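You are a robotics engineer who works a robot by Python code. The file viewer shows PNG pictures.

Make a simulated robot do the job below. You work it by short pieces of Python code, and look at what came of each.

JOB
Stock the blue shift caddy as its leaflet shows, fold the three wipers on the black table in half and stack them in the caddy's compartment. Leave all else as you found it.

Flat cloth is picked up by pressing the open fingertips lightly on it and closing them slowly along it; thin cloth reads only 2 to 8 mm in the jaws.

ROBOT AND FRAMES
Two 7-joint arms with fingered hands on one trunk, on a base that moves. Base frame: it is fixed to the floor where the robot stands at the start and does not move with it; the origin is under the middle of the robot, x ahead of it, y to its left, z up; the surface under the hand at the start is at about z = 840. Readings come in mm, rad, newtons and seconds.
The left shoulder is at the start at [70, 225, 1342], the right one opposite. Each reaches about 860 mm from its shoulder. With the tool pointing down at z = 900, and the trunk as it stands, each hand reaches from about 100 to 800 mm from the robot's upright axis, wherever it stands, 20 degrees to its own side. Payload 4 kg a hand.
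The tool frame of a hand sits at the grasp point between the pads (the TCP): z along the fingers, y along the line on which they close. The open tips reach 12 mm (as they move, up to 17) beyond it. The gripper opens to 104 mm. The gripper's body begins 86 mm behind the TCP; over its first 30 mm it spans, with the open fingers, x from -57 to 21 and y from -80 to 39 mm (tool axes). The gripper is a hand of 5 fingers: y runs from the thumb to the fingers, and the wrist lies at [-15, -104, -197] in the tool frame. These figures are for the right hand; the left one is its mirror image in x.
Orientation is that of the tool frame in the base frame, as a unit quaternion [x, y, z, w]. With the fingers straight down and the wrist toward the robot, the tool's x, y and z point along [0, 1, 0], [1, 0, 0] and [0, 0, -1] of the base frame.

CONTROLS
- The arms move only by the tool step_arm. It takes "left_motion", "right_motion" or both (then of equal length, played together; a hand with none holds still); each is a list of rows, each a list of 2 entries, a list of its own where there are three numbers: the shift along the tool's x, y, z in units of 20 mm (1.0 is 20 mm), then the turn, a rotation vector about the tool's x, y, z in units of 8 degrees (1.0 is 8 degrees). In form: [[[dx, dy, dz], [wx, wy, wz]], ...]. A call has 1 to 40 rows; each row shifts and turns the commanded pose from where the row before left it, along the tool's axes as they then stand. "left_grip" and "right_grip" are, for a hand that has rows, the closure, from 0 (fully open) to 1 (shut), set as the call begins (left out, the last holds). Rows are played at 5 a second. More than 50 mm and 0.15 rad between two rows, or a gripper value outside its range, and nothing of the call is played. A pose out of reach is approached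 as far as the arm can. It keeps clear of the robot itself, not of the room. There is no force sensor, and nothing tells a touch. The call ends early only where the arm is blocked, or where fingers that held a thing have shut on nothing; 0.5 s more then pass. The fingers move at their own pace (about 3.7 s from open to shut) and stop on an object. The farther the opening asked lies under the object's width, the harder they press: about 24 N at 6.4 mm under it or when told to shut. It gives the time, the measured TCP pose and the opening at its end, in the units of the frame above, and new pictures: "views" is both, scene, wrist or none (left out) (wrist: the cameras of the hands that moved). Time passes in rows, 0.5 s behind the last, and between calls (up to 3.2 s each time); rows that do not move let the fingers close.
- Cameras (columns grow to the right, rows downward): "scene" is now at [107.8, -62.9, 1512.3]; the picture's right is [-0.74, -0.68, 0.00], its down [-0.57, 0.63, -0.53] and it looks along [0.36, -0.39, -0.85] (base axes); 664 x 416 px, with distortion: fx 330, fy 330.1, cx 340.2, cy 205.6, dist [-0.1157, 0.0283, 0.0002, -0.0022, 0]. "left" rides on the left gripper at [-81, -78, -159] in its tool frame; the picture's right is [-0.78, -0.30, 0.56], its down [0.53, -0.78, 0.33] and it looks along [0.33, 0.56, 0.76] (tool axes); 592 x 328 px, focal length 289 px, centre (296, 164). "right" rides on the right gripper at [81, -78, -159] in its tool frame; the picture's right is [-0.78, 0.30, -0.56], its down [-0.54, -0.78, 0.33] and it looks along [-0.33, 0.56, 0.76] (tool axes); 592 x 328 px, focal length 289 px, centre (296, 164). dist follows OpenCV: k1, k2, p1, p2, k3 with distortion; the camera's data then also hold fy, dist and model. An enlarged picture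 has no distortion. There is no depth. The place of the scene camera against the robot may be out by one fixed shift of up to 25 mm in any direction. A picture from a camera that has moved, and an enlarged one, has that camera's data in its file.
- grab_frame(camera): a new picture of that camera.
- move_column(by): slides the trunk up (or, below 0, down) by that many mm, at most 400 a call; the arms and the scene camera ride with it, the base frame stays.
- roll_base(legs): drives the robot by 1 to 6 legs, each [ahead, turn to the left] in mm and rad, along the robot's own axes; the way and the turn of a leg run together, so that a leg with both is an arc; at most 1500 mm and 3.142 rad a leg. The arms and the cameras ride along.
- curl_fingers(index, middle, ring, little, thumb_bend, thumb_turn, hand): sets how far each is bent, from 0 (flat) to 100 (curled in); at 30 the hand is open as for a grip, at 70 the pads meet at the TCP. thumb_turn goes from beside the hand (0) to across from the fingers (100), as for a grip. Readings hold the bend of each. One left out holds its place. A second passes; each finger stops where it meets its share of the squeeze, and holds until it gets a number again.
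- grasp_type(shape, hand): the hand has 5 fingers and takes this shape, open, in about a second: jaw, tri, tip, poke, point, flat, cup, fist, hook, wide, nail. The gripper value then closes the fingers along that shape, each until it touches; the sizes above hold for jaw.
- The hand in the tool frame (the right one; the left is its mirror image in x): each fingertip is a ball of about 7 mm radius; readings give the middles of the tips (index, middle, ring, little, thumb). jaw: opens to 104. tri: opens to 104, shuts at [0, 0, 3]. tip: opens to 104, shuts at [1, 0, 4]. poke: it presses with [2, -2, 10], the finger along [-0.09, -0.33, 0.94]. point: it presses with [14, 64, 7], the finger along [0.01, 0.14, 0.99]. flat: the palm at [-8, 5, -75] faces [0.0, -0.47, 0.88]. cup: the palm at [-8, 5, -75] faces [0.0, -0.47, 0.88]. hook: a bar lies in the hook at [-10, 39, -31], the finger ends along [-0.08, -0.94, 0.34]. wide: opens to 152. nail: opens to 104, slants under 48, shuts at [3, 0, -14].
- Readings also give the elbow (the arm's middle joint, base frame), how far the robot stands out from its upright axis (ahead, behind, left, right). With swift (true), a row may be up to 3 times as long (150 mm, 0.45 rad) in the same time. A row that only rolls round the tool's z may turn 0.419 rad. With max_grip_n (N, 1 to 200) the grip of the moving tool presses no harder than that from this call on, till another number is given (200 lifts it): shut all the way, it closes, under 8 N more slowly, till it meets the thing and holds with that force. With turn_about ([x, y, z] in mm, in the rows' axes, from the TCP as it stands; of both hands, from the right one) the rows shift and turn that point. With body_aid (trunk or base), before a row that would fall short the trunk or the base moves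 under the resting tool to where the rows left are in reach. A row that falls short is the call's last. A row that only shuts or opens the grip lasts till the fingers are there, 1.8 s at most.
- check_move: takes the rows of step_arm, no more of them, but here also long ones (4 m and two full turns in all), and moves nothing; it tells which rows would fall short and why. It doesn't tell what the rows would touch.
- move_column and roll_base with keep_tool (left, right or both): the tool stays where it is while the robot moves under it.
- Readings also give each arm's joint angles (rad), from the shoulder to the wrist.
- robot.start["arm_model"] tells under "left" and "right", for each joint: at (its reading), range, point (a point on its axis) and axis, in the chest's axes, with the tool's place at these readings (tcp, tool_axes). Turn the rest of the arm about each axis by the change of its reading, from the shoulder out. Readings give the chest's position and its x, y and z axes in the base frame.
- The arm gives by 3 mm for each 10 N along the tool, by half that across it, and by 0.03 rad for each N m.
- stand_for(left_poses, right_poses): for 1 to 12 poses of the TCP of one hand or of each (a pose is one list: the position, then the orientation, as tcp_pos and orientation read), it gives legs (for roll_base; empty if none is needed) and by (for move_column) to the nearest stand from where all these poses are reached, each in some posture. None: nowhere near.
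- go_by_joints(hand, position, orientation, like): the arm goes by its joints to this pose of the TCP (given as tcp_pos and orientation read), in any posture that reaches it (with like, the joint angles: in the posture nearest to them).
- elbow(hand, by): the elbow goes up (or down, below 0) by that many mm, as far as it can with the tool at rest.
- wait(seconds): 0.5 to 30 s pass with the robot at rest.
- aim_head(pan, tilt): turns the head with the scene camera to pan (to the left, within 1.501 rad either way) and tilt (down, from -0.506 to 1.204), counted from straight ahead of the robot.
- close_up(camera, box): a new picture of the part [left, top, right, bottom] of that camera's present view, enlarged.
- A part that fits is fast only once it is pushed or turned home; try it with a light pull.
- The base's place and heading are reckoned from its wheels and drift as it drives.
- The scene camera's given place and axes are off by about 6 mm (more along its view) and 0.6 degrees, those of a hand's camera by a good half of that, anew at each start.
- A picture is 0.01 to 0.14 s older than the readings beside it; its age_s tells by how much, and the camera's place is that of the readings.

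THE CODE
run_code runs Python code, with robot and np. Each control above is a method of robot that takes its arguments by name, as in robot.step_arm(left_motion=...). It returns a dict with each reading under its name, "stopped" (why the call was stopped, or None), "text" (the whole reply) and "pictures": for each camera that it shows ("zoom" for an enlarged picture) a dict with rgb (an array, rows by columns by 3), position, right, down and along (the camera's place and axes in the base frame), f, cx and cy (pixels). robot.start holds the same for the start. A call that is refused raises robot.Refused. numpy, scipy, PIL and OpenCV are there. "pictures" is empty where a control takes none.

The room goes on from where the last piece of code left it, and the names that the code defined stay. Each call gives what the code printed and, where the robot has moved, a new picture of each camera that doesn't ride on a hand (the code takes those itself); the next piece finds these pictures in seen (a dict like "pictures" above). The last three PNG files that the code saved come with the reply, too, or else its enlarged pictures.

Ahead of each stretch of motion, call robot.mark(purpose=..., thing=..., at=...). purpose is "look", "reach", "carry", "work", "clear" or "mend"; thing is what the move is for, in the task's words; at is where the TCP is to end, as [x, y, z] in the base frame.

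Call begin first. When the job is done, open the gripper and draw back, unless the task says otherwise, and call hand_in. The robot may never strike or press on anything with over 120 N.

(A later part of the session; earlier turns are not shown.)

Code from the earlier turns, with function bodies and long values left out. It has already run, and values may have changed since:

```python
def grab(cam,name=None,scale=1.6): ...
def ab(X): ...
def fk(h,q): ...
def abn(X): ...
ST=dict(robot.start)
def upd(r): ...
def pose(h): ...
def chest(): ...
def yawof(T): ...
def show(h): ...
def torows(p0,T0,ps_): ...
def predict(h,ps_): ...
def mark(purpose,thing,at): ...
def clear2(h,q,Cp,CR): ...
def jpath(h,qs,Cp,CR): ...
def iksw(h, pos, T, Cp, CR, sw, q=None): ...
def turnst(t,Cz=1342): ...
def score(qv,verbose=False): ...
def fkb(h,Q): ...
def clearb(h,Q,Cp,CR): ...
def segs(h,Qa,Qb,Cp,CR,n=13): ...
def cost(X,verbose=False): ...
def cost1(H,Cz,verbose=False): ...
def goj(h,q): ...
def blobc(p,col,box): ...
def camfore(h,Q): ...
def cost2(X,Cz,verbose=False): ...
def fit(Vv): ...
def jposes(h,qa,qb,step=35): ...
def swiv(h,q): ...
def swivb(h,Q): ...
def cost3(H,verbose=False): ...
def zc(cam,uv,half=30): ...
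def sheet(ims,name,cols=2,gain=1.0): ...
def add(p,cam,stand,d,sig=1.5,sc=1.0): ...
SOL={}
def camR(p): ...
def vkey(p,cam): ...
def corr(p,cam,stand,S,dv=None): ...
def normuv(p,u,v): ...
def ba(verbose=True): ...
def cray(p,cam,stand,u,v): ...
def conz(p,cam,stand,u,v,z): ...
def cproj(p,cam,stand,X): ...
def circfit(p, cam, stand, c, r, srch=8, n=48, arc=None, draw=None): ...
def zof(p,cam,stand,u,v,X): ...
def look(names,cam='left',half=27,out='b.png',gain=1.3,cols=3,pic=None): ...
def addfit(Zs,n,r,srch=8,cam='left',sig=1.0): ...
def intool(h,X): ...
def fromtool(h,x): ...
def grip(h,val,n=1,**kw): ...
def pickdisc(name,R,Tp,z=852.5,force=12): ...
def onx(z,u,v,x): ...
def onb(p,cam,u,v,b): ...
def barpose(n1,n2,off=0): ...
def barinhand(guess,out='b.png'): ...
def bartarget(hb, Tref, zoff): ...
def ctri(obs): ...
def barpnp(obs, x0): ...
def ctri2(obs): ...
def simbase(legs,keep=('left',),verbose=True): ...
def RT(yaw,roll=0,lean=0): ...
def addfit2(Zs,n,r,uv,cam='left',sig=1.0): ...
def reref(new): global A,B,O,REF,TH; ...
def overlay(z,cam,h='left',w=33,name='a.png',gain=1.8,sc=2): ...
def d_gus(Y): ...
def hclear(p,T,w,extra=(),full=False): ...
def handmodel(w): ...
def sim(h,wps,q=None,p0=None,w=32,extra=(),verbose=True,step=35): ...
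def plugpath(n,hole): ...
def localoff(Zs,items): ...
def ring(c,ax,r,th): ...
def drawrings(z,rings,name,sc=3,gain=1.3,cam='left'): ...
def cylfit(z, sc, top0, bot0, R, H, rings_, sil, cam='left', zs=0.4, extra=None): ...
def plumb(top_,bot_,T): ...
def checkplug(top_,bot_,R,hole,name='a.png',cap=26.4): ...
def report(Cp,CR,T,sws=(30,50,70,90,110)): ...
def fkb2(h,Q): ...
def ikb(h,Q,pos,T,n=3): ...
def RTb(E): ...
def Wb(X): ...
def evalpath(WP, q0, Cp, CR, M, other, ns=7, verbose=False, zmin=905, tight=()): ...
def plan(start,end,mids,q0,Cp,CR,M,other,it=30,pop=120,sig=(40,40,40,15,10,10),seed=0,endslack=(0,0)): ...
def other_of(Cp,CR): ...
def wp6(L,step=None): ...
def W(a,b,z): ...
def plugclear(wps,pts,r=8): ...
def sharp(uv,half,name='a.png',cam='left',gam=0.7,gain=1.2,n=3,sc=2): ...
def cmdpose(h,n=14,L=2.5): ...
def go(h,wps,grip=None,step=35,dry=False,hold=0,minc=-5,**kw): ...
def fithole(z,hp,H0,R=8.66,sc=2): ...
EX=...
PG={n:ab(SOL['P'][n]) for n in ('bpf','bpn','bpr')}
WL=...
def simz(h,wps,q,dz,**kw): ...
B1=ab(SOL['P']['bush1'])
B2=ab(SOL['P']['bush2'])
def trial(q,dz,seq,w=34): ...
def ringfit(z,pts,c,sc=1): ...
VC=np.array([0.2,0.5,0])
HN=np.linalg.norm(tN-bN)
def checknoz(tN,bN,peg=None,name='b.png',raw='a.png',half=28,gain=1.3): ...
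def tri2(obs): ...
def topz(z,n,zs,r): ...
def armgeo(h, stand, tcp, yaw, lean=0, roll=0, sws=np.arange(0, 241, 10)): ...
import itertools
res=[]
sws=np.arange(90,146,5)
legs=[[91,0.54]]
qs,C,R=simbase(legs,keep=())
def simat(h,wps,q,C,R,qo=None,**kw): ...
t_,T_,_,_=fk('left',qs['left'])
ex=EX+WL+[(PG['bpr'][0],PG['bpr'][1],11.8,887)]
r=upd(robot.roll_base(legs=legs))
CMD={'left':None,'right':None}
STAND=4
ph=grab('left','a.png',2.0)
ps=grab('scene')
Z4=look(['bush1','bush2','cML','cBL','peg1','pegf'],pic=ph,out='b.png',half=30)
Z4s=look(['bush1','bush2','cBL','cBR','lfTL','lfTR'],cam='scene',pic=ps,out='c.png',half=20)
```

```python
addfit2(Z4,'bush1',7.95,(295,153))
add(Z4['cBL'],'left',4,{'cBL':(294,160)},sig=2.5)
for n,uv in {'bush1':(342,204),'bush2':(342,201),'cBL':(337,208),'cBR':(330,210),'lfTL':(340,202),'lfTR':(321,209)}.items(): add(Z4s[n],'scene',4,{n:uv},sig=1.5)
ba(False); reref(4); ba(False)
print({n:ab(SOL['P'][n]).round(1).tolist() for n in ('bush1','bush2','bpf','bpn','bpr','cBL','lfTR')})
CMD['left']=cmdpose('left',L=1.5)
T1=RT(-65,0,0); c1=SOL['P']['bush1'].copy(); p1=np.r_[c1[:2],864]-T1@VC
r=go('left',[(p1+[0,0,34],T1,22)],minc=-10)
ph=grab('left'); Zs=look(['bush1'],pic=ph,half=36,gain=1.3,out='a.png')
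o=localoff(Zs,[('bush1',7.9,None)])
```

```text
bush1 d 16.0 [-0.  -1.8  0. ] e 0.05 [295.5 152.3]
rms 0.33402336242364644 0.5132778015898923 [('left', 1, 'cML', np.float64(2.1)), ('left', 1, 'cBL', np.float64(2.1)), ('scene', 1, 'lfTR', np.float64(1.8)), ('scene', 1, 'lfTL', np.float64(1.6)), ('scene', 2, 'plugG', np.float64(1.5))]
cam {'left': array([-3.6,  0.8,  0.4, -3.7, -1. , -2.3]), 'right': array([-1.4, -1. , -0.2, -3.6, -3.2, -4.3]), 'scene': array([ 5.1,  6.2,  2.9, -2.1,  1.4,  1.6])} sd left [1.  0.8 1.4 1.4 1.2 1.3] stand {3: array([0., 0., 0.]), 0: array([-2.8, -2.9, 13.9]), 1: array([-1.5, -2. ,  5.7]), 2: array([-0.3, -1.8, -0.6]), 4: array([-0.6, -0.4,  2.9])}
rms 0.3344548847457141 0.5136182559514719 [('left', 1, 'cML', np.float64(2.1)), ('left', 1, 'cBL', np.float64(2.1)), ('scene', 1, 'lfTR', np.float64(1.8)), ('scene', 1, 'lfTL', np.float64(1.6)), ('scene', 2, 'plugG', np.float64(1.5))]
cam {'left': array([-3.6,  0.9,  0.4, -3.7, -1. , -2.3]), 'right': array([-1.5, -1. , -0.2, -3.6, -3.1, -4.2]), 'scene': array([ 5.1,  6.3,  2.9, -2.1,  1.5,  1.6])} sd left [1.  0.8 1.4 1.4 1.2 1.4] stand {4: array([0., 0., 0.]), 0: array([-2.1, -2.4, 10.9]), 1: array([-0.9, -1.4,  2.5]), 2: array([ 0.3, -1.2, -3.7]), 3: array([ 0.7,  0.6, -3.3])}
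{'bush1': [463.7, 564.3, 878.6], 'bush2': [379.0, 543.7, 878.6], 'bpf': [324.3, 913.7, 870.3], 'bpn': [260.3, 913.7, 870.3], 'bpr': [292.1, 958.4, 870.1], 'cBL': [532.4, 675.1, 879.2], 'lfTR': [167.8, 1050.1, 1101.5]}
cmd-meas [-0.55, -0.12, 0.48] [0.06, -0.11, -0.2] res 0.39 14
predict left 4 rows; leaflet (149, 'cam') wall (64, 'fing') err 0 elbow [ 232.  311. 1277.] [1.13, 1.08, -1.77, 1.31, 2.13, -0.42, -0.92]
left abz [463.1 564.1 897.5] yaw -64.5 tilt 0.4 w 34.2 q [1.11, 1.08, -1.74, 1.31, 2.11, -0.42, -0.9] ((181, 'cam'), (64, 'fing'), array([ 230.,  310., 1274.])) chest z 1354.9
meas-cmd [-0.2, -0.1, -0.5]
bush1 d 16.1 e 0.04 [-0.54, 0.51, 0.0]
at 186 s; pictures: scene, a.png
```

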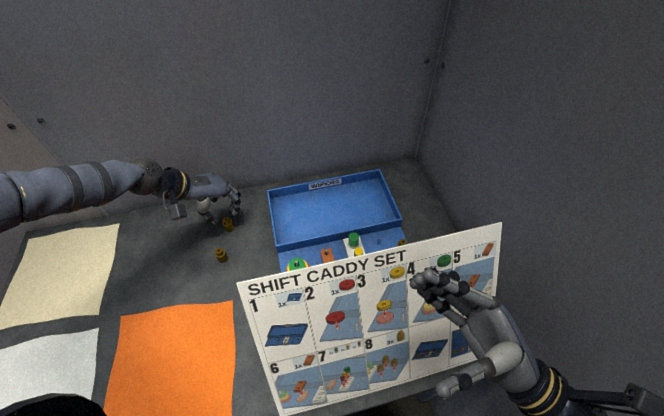

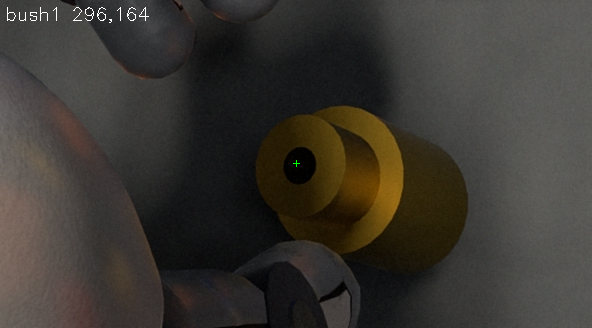

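```python
c1=SOL['P']['bush1']+o[0]; p1=np.r_[c1[:2],864]-T1@VC
r=go('left',[(p1,T1,12)],minc=-10)
r=grip('left',1.0,max_grip_n=10)
tN,bN=intool('left',c1),intool('left',np.r_[c1[:2],841.2]); print(tN,bN)
assert 12<ST['left_gripper_width']<22
peg=SOL['P']['bpf'].copy()
mark('carry','brass nozzle',np.r_[peg[:2],872])
Tq=RT(-80,0,0); pa=peg+[0,0,6]-Tq@bN
wps=[(p1+[0,0,35],T1,18)]+wp6([[452,620,938,-66,0,0],[385,810,950,-74,0,0],[332,903,935,-80,0,0]],42)+[(pa+[0,0,14],Tq,25),(pa,Tq,14)]
sim('left',wps,w=24,extra=ex)
r=go('left',wps,minc=-10)
print(ST['left_fingertips'])
z=checknoz(tN,bN,peg,half=32)
ph=grab('left'); Zs=look(['bpn',('rp',np.r_[SOL['P']['holeR'][:2],900])],pic=ph,out='c.png')
```

```text
predict left 3 rows; leaflet (183, 'cam') wall (64, 'fing') err 0 elbow [ 231.  322. 1251.] [1.01, 1.02, -1.68, 1.21, 2.19, -0.41, -1.03]
left abz [462.7 563.4 863.5] yaw -64.5 tilt 0.3 w 34.2 q [0.99, 1.02, -1.66, 1.21, 2.18, -0.41, -1.02] ((188, 'cam'), (65, 'fing'), array([ 229.,  321., 1250.])) chest z 1354.9
meas-cmd [0.1, 0.2, -0.5]
grip 18.6 [[-9.8, 16.0, 4.5], [8.7, 16.8, 4.3], [25.1, -6.9, -60.0], [35.7, -7.2, -65.7], [0.1, -15.4, 3.1]]
[  0.7   1.  -15.3] [ 0.8  0.9 22.1]
[463. 564. 899.] err 0 hand 69 arm leaf/wall/other/body [235. 115. 306. 318.] sw 110 [1.1, 1.08, -1.73, 1.31, 2.1, -0.43, -0.9]
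[452. 620. 938.] err 0 hand 58 arm leaf/wall/other/body [219. 117. 306. 321.] sw 110 [1.3, 1.05, -1.88, 1.45, 1.86, -0.41, -0.54]
[385. 810. 950.] err 0 hand 50 arm leaf/wall/other/body [146. 128. 207. 284.] sw 109 [1.42, 0.64, -2.01, 1.49, 1.39, -0.4, 0.13]
[332. 903. 935.] err 0 hand 28 arm leaf/wall/other/body [111. 182. 135. 259.] sw 106 [1.38, 0.39, -1.99, 1.38, 1.31, -0.42, 0.23]
[323. 913. 912.] err 0 hand 25 arm leaf/wall/other/body [ 97. 223. 129. 252.] sw 106 [1.33, 0.35, -1.99, 1.33, 1.26, -0.4, 0.26]
[323. 913. 898.] err 0 hand 18 arm leaf/wall/other/body [ 92. 227. 134. 249.] sw 106 [1.3, 0.33, -2.0, 1.29, 1.27, -0.37, 0.25]
predict left 15 rows; leaflet (27, 'cam') wall (65, 'fing') err 0 elbow [ 283.  551. 1267.] [1.32, 0.32, -2.03, 1.29, 1.28, -0.36, 0.26]
left abz [324.9 913.8 898.3] yaw -79.9 tilt 0.1 w 18.2 q [1.34, 0.31, -2.06, 1.28, 1.3, -0.34, 0.27] ((33, 'cam'), (159, 'fing'), array([ 284.,  555., 1271.])) chest z 1354.4
meas-cmd [1.2, -1.3, -0.1]
[[-7.7, 15.0, 3.5], [8.5, 16.0, 4.1], [25.0, -3.5, -64.5], [37.0, -5.5, -69.9], [0.1, -15.4, 3.1]]
bottom-peg [1.16, -1.29, 5.92] tilt [-0.1 -0.2]
at 192 s; pictures: scene, a.png, b.png, c.png
```

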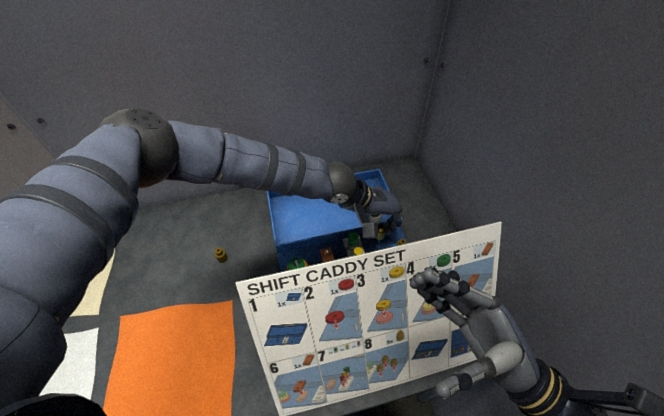

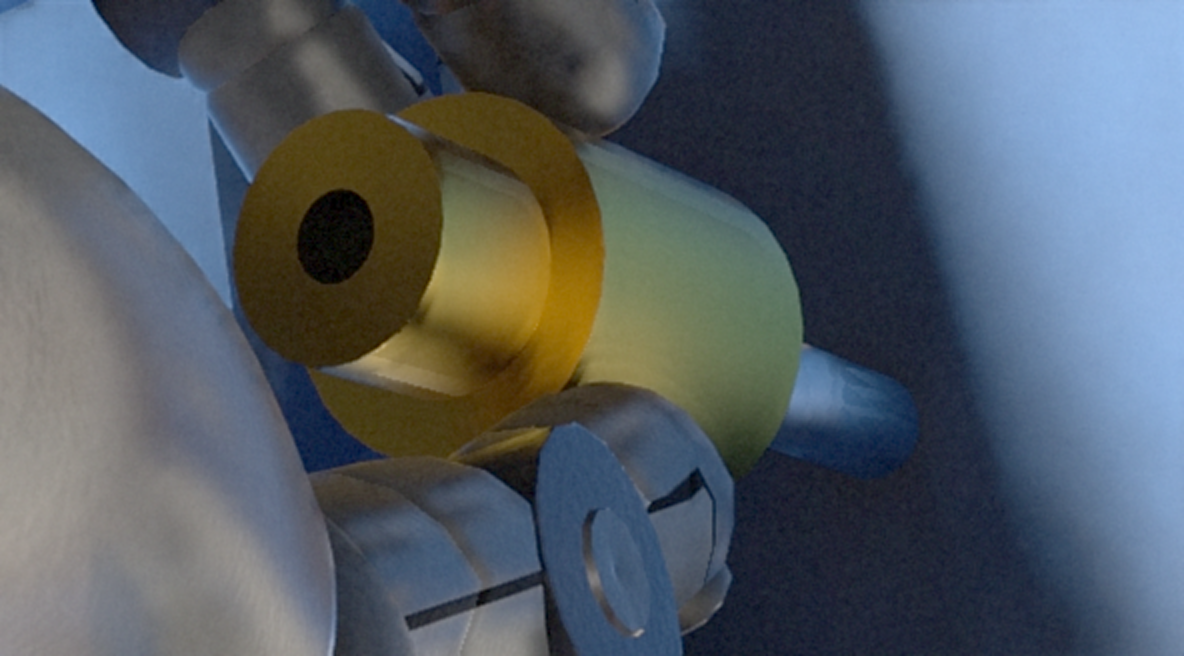

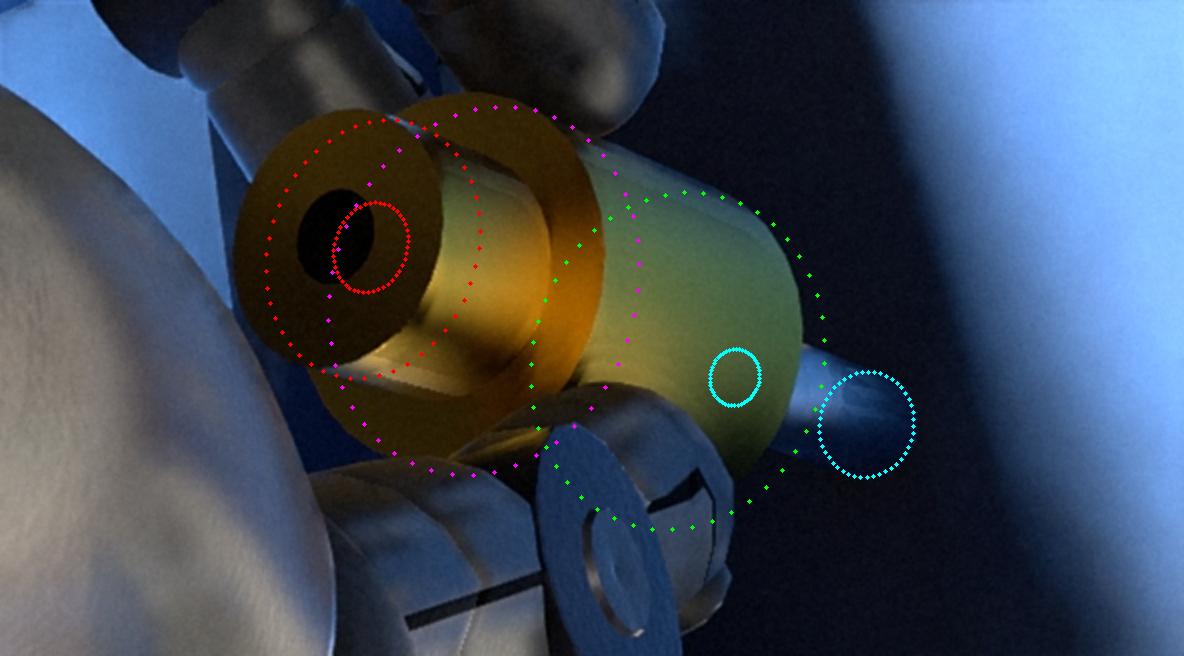

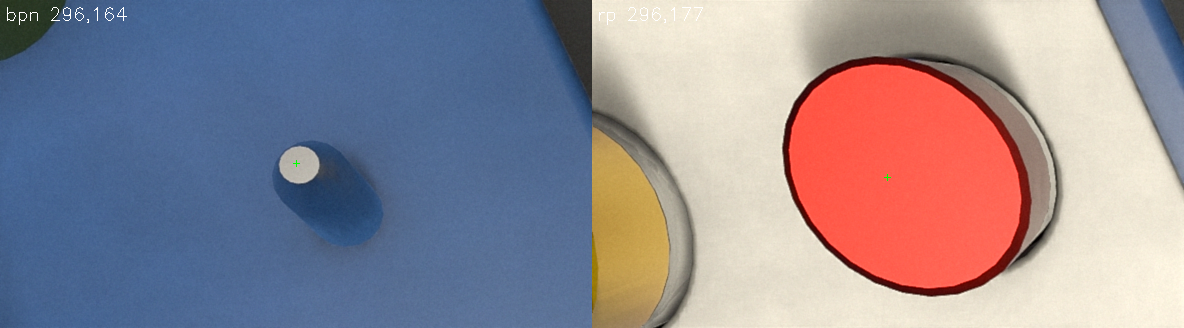

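```python
r1=[(362,109),(402,123),(430,156),(443,211),(431,276),(401,331),(358,361),(318,366),(272,349),(242,306),(233,251),(247,186),(287,133),(327,113)]
r0=[(343,189),(367,200),(374,230),(363,267),(333,284),(305,272),(297,242),(311,202)]
r2=[(408,109),(470,92),(522,101),(571,139),(598,199),(604,258),(595,322),(573,376),(318,390),(350,434),(395,457)]
r3=[(750,208),(785,252),(802,310),(800,372),(780,430),(748,470)]
sil=[(610,141),(670,168),(720,192)]
for zs in (0.3,3):
    t2,b2=cylfit(z,2,tN,bN,11.8,HN,[(r1,0,0.02,7.95,0.05),(r0,0,0.02,2.92,0.1),(r2,11.9,0.15,11.82,0.05),(r3,37.45,0.15,11.8,0.05)],sil,zs=zs)
    print(t2,b2,np.round(fromtool('left',b2)-peg,2).tolist())
o=localoff(Zs,[('bpn',2.0,None)])
```

```text
rms 0.92 tilt deg [ 1.2 -0.8] sd [0.22, 0.25] rings [-0.0, 7.97, -0.0, 2.97, 11.9, 11.91, 37.52, 11.82] top moved [ 1.2 -1.6  1. ] bottom moved [ 0.4 -1.2  1.1]
[  2.2   2.4 -16.4] [ 1.4  2.1 21. ] [1.54, -2.51, 6.98]
rms 0.71 tilt deg [ 0.9 -0.6] sd [0.19, 0.23] rings [0.0, 7.93, -0.0, 2.95, 11.9, 11.84, 37.47, 11.81] top moved [ 0.8 -1.   2. ] bottom moved [ 0.1 -0.8  2. ]
[  1.7   1.9 -17.4] [ 1.   1.7 20.1] [1.25, -2.04, 7.95]
bpn d 4.1 e 0.02 [-0.18, 0.3, 0.0]
at 192 s; pictures: none, as the robot has not moved
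```

```python
tN=np.array([1.95,2.15,-16.9]); bN=np.array([1.2,1.9,20.55])
p0,T0=CMD['left']; Tp=plumb(tN,bN,T0); pegl=peg+[-0.2,0.3,0]-0.6*np.array([1.2,-1.3,0])
r=go('left',[(pegl+[0,0,3]-Tp@bN,Tp,3),(pegl-[0,0,10]-Tp@bN,Tp,3.3)],minc=-10)
print(ST['left_fingertips'])
z=checknoz(tN,bN,peg,half=32,raw=None)
```

```text
predict left 6 rows; leaflet (30, 'cam') wall (161, 'fing') err 0 elbow [ 280.  554. 1258.] [1.29, 0.31, -2.06, 1.27, 1.17, -0.32, 0.35]
left abz [321.8 912.2 881. ] yaw -79.9 tilt 1.0 w 17.7 q [1.31, 0.3, -2.08, 1.26, 1.2, -0.31, 0.35] ((38, 'cam'), (161, 'fing'), array([ 280.,  557., 1261.])) chest z 1353.9
meas-cmd [0.3, -1.0, 0.2]
[[-7.8, 15.8, 4.3], [8.5, 16.0, 4.1], [25.0, -3.5, -64.5], [37.0, -5.5, -69.9], [0.1, -15.4, 3.1]]
bottom-peg [-0.68, 0.1, -9.79] tilt [ 0.2 -0.1]
at 193 s; pictures: scene, b.png
```

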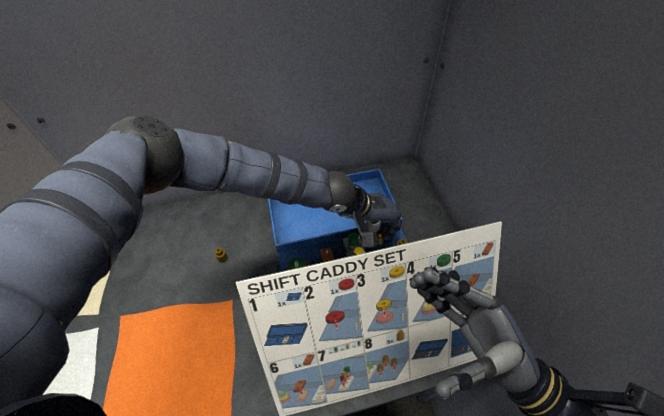

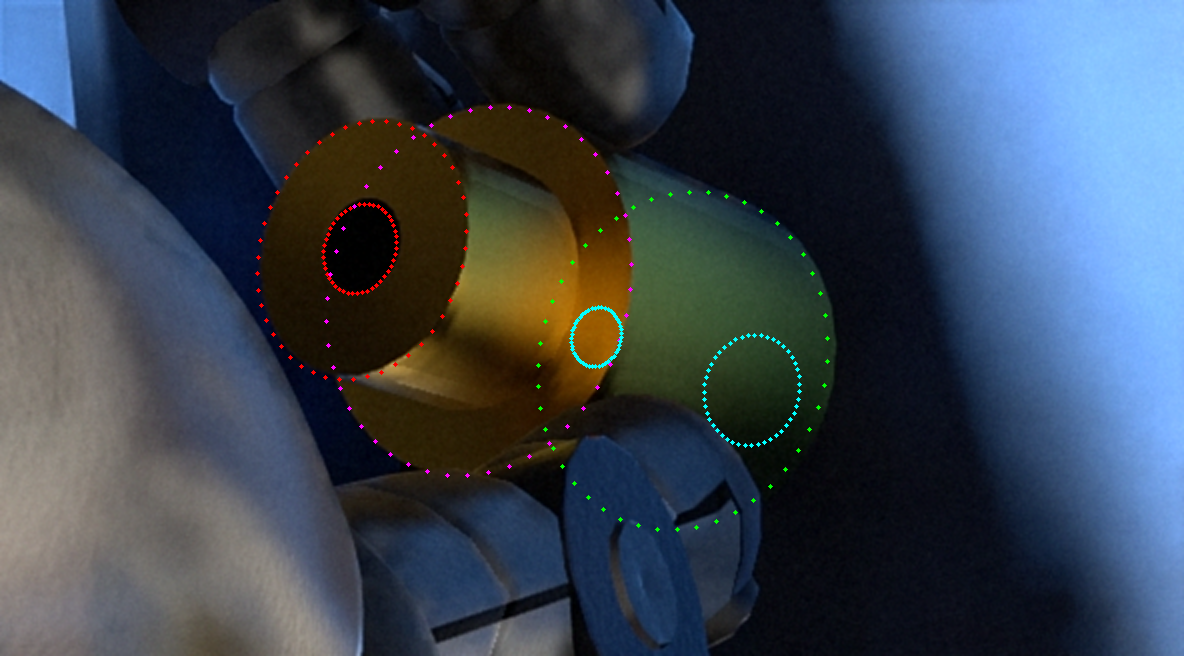

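```python
p0,T0=CMD['left']
r=go('left',[(p0+[0.3,0,-11],T0,3.7)],minc=-10)
print(np.round(fromtool('left',bN)-peg,1))
assert fromtool('left',bN)[2]<852
mark('clear','brass nozzle',W(324,914,935))
r=grip('left',1-34/104)
zA=sharp(cproj(grab('left'),'left',STAND,np.r_[peg[:2],870])[0],30,name='a.png',gam=0.6,gain=1.3)
print(topz(zA,'bpf',[886,887,888,889],7.9))
p0,T0=CMD['left']
r=go('left',[(p0+[0,0,56],T0,20)],minc=-10)
T2=RT(-80,0,0); c2=SOL['P']['bush2'].copy(); p2=np.r_[c2[:2],864]-T2@VC
mark('reach','brass nozzle',p2)
wps=wp6([[335,860,950,-80,0,0],[372,620,940,-80,0,0]],45)+[(p2+[0,0,34],T2,30)]
sim('left',wps,w=34,extra=ex)
r=go('left',wps,minc=-10)
ph=grab('left'); Zs=look(['bush2'],pic=ph,half=36,gain=1.3,out='b.png')
o=localoff(Zs,[('bush2',7.9,None)])
```

```text
predict left 3 rows; leaflet (39, 'cam') wall (162, 'fing') err 0 elbow [ 277.  559. 1253.] [1.28, 0.29, -2.08, 1.24, 1.19, -0.29, 0.34]
left abz [322.1 912.2 870.8] yaw -79.9 tilt 1.0 w 18.4 q [1.28, 0.29, -2.08, 1.23, 1.21, -0.29, 0.33] ((44, 'cam'), (162, 'fing'), array([ 277.,  560., 1254.])) chest z 1354.0
meas-cmd [0.3, -1.1, 1.0]
[ -0.4  -0.  -20. ]
grip 34.0 [[-9.0, 23.9, 4.2], [9.8, 24.2, 2.3], [24.7, -7.0, -57.5], [37.0, -8.3, -62.9], [-0.4, -24.1, 3.0]]
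[(886, [0.6, -0.9], np.float64(16.13), np.float64(0.03)), (887, [0.1, -0.2], np.float64(16.02), np.float64(0.03)), (888, [-0.4, 0.4], np.float64(15.9), np.float64(0.03)), (889, [-0.8, 1.1], np.float64(15.79), np.float64(0.03))]
predict left 3 rows; leaflet (19, 'cam') wall (162, 'fing') err 0 elbow [ 290.  543. 1288.] [1.39, 0.35, -2.05, 1.39, 1.18, -0.39, 0.39]
left abz [323.  912.  926.9] yaw -79.9 tilt 1.1 w 34.2 q [1.39, 0.35, -2.05, 1.38, 1.2, -0.38, 0.38] ((21, 'cam'), (162, 'fing'), array([ 289.,  544., 1289.])) chest z 1355.2
meas-cmd [1.2, -1.2, 1.1]
[335. 860. 950.] err 0 hand 24 arm leaf/wall/other/body [103. 215. 129. 260.] sw 112 [1.47, 0.51, -2.08, 1.52, 1.3, -0.37, 0.28]
[372. 620. 940.] err 0 hand 37 arm leaf/wall/other/body [120. 178. 160. 261.] sw 114 [1.4, 1.13, -2.05, 1.69, 1.92, -0.38, -0.75]
[379. 543. 898.] err 0 hand 58 arm leaf/wall/other/body [188. 172. 306. 278.] sw 116 [1.15, 1.23, -1.87, 1.55, 2.24, -0.43, -1.23]
predict left 11 rows; leaflet (29, 'cam') wall (155, 'fing') err 0 elbow [ 206.  274. 1297.] [1.16, 1.23, -1.88, 1.55, 2.25, -0.43, -1.24]
left abz [378.1 543.6 898.1] yaw -79.8 tilt 0.1 w 34.2 q [1.13, 1.23, -1.85, 1.55, 2.23, -0.44, -1.22] ((166, 'cam'), (155, 'fing'), array([ 204.,  272., 1295.])) chest z 1354.3
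meas-cmd [-0.7, -0.1, 0.1]
bush2 d 16.1 e 0.05 [-0.12, -1.12, 0.0]
at 200 s; pictures: scene, a.png, b.png
```

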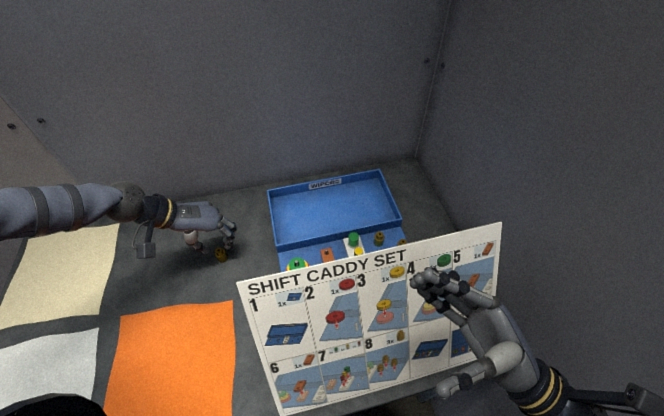

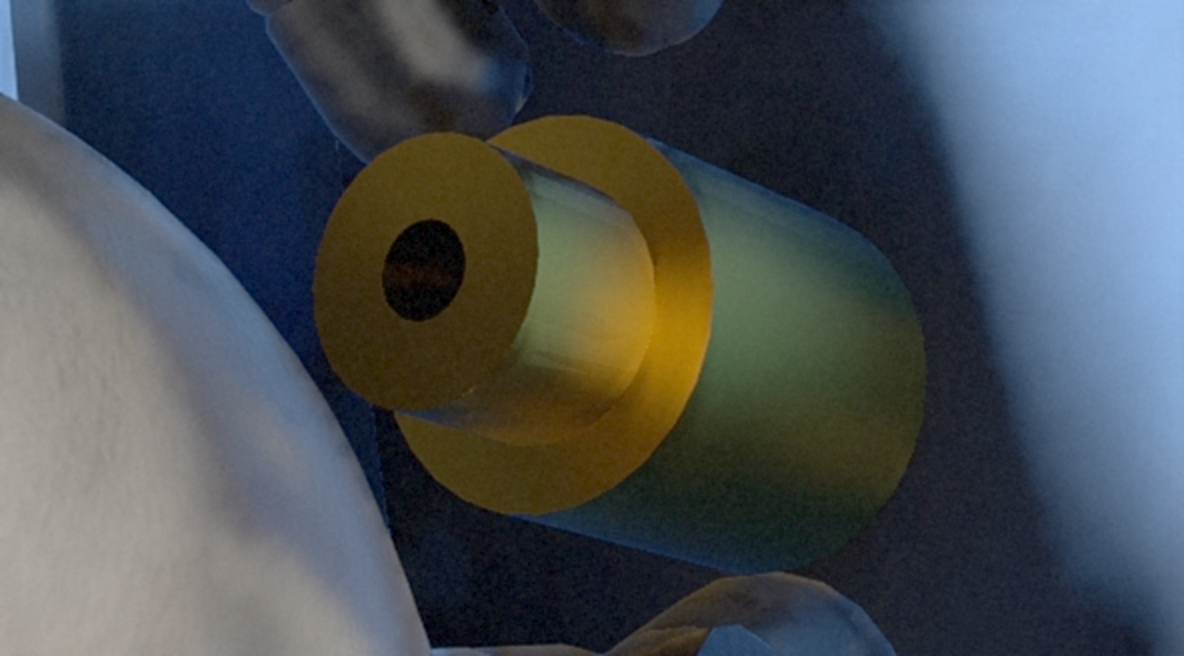

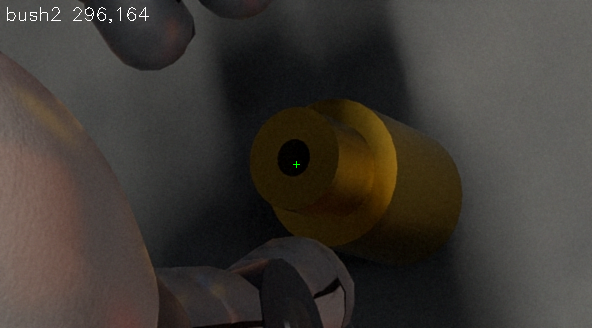

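```python
c2=SOL['P']['bush2']+o[0]; p2=np.r_[c2[:2],864]-T2@VC+[0.5,0,0]
r=go('left',[(p2,T2,12)],minc=-10)
r=grip('left',1.0,max_grip_n=10)
tN,bN=intool('left',c2)+[1.2,0.3,-1.8],intool('left',np.r_[c2[:2],841.2])+[0.3,0,-1.8]; print(tN,bN)
assert 12<ST['left_gripper_width']<22
peg=SOL['P']['bpn'].copy()
mark('carry','brass nozzle',np.r_[peg[:2],872])
ex=EX+WL+[(PG[n][0],PG[n][1],11.8,887) for n in ('bpr','bpf')]
Tq=plumb(tN,bN,RT(-112,0,0)); pa=peg+[0,0,6]-Tq@bN
wps=[(p2+[0,0,35],T2,18)]+wp6([[372,610,940,-84,0,0],[320,780,955,-100,0,0],[268,900,940,-112,0,0]],42)+[(pa+[0,0,14],Tq,25),(pa,Tq,14)]
sim('left',wps,w=24,extra=ex)
r=go('left',wps,minc=-10)
print(ST['left_fingertips'])
z=checknoz(tN,bN,peg,half=32)
```

```text
predict left 3 rows; leaflet (168, 'cam') wall (154, 'fing') err 0 elbow [ 210.  285. 1274.] [1.03, 1.17, -1.8, 1.45, 2.32, -0.41, -1.35]
left abz [379.4 544.4 864.1] yaw -79.8 tilt 0.2 w 34.2 q [1.01, 1.17, -1.78, 1.45, 2.31, -0.42, -1.34] ((175, 'cam'), (153, 'fing'), array([ 209.,  284., 1272.])) chest z 1354.3
meas-cmd [-0.0, -0.2, 0.1]
grip 16.1 [[-8.2, 11.7, 3.9], [9.8, 11.0, 4.5], [24.7, -6.7, -58.7], [36.1, -7.8, -64.5], [-0.7, -21.1, 3.6]]
[  1.4   0.9 -16.7] [ 0.5  0.5 20.7]
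[379. 544. 899.] err 0 hand 82 arm leaf/wall/other/body [227. 171. 306. 302.] sw 115 [1.12, 1.23, -1.83, 1.55, 2.21, -0.44, -1.21]
[372. 610. 940.] err 0 hand 65 arm leaf/wall/other/body [192. 171. 306. 283.] sw 111 [1.31, 1.16, -1.93, 1.66, 1.99, -0.47, -0.91]
[320. 780. 955.] err 0 hand 47 arm leaf/wall/other/body [135. 173. 229. 260.] sw 107 [1.4, 0.74, -1.97, 1.62, 1.85, -0.5, -0.69]
[268. 900. 940.] err 0 hand 28 arm leaf/wall/other/body [105. 197. 144. 255.] sw 102 [1.33, 0.39, -1.9, 1.38, 1.9, -0.58, -0.77]
[260. 913. 911.] err 0 hand 23 arm leaf/wall/other/body [ 86. 230. 135. 247.] sw 101 [1.28, 0.34, -1.92, 1.33, 1.87, -0.51, -0.78]
[260. 913. 897.] err 0 hand 22 arm leaf/wall/other/body [ 81. 238. 139. 243.] sw 100 [1.24, 0.32, -1.91, 1.29, 1.88, -0.51, -0.82]
predict left 16 rows; leaflet (17, 'cam') wall (148, 'fing') err 0 elbow [ 277.  549. 1246.] [1.25, 0.32, -1.91, 1.29, 1.88, -0.51, -0.82]
left abz [260.7 914.  896.8] yaw -111.7 tilt 1.6 w 13.5 q [1.25, 0.32, -1.92, 1.28, 1.89, -0.5, -0.82] ((25, 'cam'), (147, 'fing'), array([ 277.,  551., 1248.])) chest z 1355.8
meas-cmd [0.6, -1.6, -0.2]
[[-8.7, 11.5, 3.9], [9.8, 11.0, 4.5], [23.8, -3.5, -64.7], [37.1, -4.4, -71.8], [1.0, -19.1, 3.5]]
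bottom-peg [0.63, -1.62, 5.81] tilt [-0.   0.1]
at 206 s; pictures: scene, a.png, b.png
```

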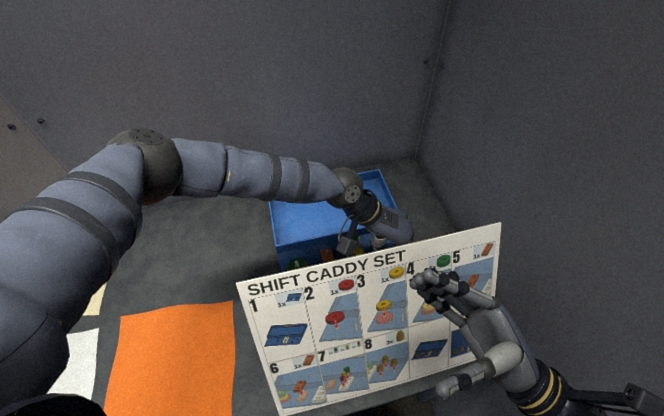

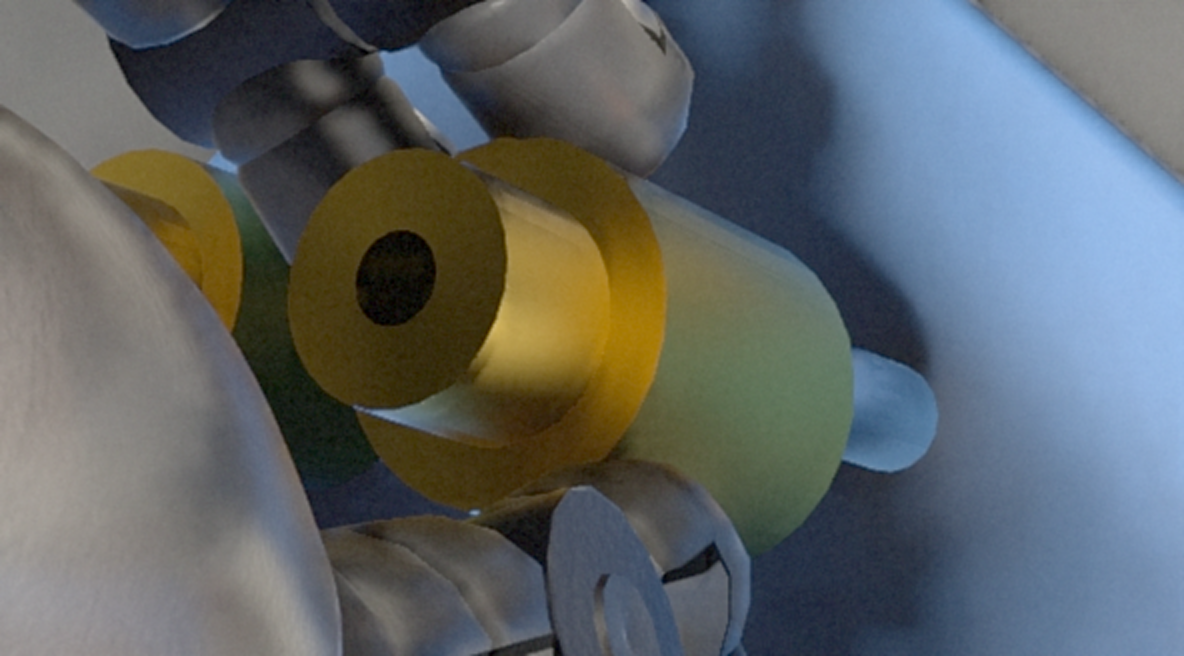

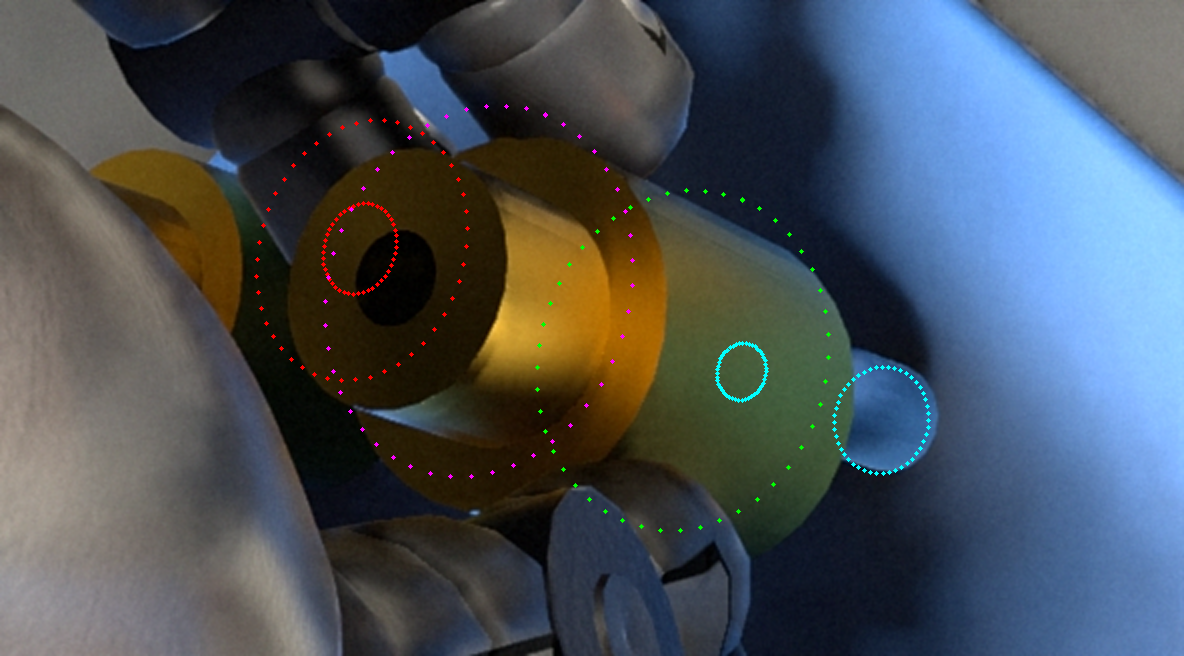

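```python
r1=[(420,149),(462,163),(494,196),(507,251),(496,316),(464,371),(420,401),(378,408),(330,391),(298,347),(288,292),(303,227),(344,173),(385,153)]
r0=[(403,230),(428,241),(436,270),(425,308),(392,325),(364,313),(356,283),(370,243)]
r2=[(462,155),(525,138),(580,149),(630,187),(659,245),(667,305),(657,370),(632,425),(363,432),(398,478),(445,504)]
r3=[(800,263),(836,310),(853,370),(850,430),(828,488),(795,532),(760,552)]
sil=[(660,187),(720,218),(770,243)]
for zs in (0.3,3):
    t2,b2=cylfit(z,2,tN,bN,11.8,HN,[(r1,0,0.02,7.95,0.05),(r0,0,0.02,2.92,0.1),(r2,11.9,0.15,11.82,0.05),(r3,37.45,0.15,11.8,0.05)],sil,zs=zs)
    print(t2,b2,np.round(fromtool('left',b2)-peg,2).tolist())
pl=fithole(z,[(915,371),(932,392),(938,415),(932,442),(915,463),(890,472),(868,470)],np.r_[peg[:2],849.6],R=4.15)
```

```text
rms 0.80 tilt deg [-2.2  0.9] sd [0.12, 0.23] rings [-0.0, 7.89, 0.0, 2.92, 11.98, 11.8, 37.47, 11.8] top moved [ 0.6  3.4 -0. ] bottom moved [2.  2.8 0. ]
[ -0.3  -2.1 -16.8] [ 0.2 -3.  20.6] [2.67, 1.22, 5.83]
rms 0.80 tilt deg [-2.2  0.9] sd [0.13, 0.29] rings [-0.0, 7.89, 0.0, 2.92, 11.98, 11.8, 37.47, 11.8] top moved [ 0.6  3.3 -0. ] bottom moved [2.  2.8 0. ]
[ -0.3  -2.1 -16.8] [ 0.2 -3.  20.6] [2.67, 1.22, 5.83]
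hole [-0.38, 0.77, 4.15] 0.04
at 206 s; pictures: none, as the robot has not moved
```

```python
tN,bN=t2.copy(),b2.copy()
p0,T0=CMD['left']; Tp=plumb(tN,bN,T0); pegl=peg+[-0.3,0.5,0]-0.7*np.array([0.6,-1.6,0])
r=go('left',[(pegl+[0,0,3]-Tp@bN,Tp,3),(pegl-[0,0,10]-Tp@bN,Tp,3.3)],minc=-10)
print(ST['left_fingertips'])
z=checknoz(tN,bN,peg,half=32,raw=None)
```

```text
predict left 6 rows; leaflet (27, 'cam') wall (146, 'fing') err 0 elbow [ 269.  554. 1229.] [1.18, 0.3, -1.87, 1.2, 1.96, -0.55, -0.93]
left abz [259.1 915.7 881.2] yaw -111.7 tilt 1.6 w 13.7 q [1.18, 0.3, -1.86, 1.2, 1.95, -0.55, -0.92] ((37, 'cam'), (145, 'fing'), array([ 268.,  554., 1228.])) chest z 1355.7
meas-cmd [0.6, -1.2, 0.2]
[[-8.5, 11.4, 3.2], [9.8, 11.0, 4.5], [23.8, -3.5, -64.7], [37.1, -4.4, -71.8], [1.0, -19.1, 3.5]]
bottom-peg [-0.13, 0.46, -9.82] tilt [-0. -0.]
at 208 s; pictures: scene, b.png
```

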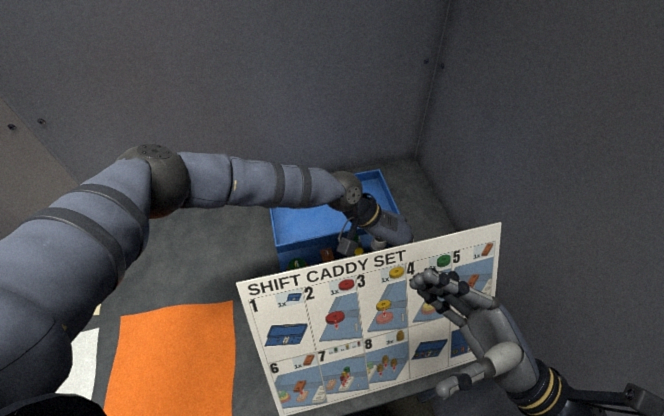

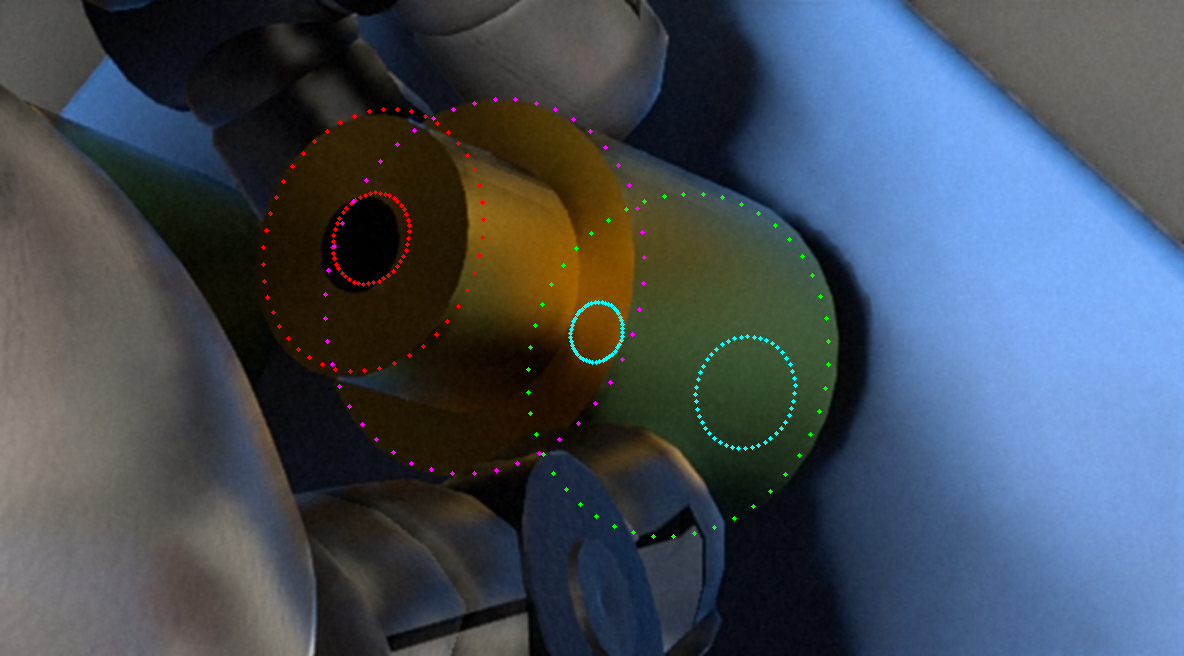

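```python
p0,T0=CMD['left']
r=go('left',[(p0+[0,0,-11],T0,3.7)],minc=-10)
print(np.round(fromtool('left',bN)-peg,1))
assert fromtool('left',bN)[2]<852
mark('clear','brass nozzle',W(385,740,1030))
r=grip('left',1-35/104)
zA=sharp(cproj(grab('left'),'left',STAND,np.r_[peg[:2],870])[0],30,name='a.png',gam=0.6,gain=1.3)
print(topz(zA,'bpn',[886,887,888,889],7.9))
p0,T0=CMD['left']
wps=[(p0+[0,0,58],T0,20)]+wp6([[300,880,965,-100,0,0],[385,760,1030,-75,0,0]],42)
sim('left',wps,w=34,extra=ex)
r=go('left',wps,minc=-10)
ph=grab('left','b.png',2.0); ps=grab('scene','c.png',2)
```

```text
predict left 3 rows; leaflet (39, 'cam') wall (146, 'fing') err 0 elbow [ 264.  556. 1220.] [1.15, 0.29, -1.85, 1.17, 1.96, -0.55, -0.96]
left abz [259.1 915.5 871.5] yaw -111.7 tilt 1.7 w 13.5 q [1.15, 0.29, -1.85, 1.17, 1.95, -0.55, -0.95] ((41, 'cam'), (146, 'fing'), array([ 264.,  555., 1220.])) chest z 1355.8
meas-cmd [0.6, -1.0, 1.5]
[ -0.1   0.6 -19.5]
grip 34.0 [[-7.6, 25.0, 4.5], [9.2, 24.7, 4.4], [25.2, -6.8, -58.6], [35.7, -8.5, -62.5], [1.1, -26.0, 3.0]]
[(886, [-0.1, -1.2], np.float64(16.1), np.float64(0.02)), (887, [-0.1, -0.4], np.float64(15.98), np.float64(0.03)), (888, [-0.2, 0.3], np.float64(15.87), np.float64(0.03)), (889, [-0.2, 1.1], np.float64(15.76), np.float64(0.03))]
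[258. 915. 928.] err 0 hand 19 arm leaf/wall/other/body [ 78. 231. 135. 237.] sw 100 [1.29, 0.35, -1.88, 1.33, 1.92, -0.56, -0.8]
[300. 880. 965.] err 0 hand 25 arm leaf/wall/other/body [101. 214. 138. 253.] sw 107 [1.45, 0.47, -2.0, 1.48, 1.81, -0.47, -0.48]
[ 385.  760. 1030.] err 0 hand 51 arm leaf/wall/other/body [129. 175. 160. 271.] sw 114 [1.71, 0.8, -2.17, 1.7, 1.6, -0.42, 0.01]
predict left 9 rows; leaflet (19, 'cam') wall (146, 'fing') err 0 elbow [ 284.  399. 1379.] [1.71, 0.8, -2.18, 1.7, 1.61, -0.41, 0.01]
left abz [ 385.4  760.7 1030.3] yaw -74.6 tilt 0.3 w 34.0 q [1.69, 0.82, -2.14, 1.7, 1.58, -0.43, 0.02] ((123, 'cam'), (145, 'fing'), array([ 283.,  395., 1372.])) chest z 1355.6
meas-cmd [0.1, -0.8, 0.3]
at 212 s; pictures: scene, a.png, b.png, c.png
```

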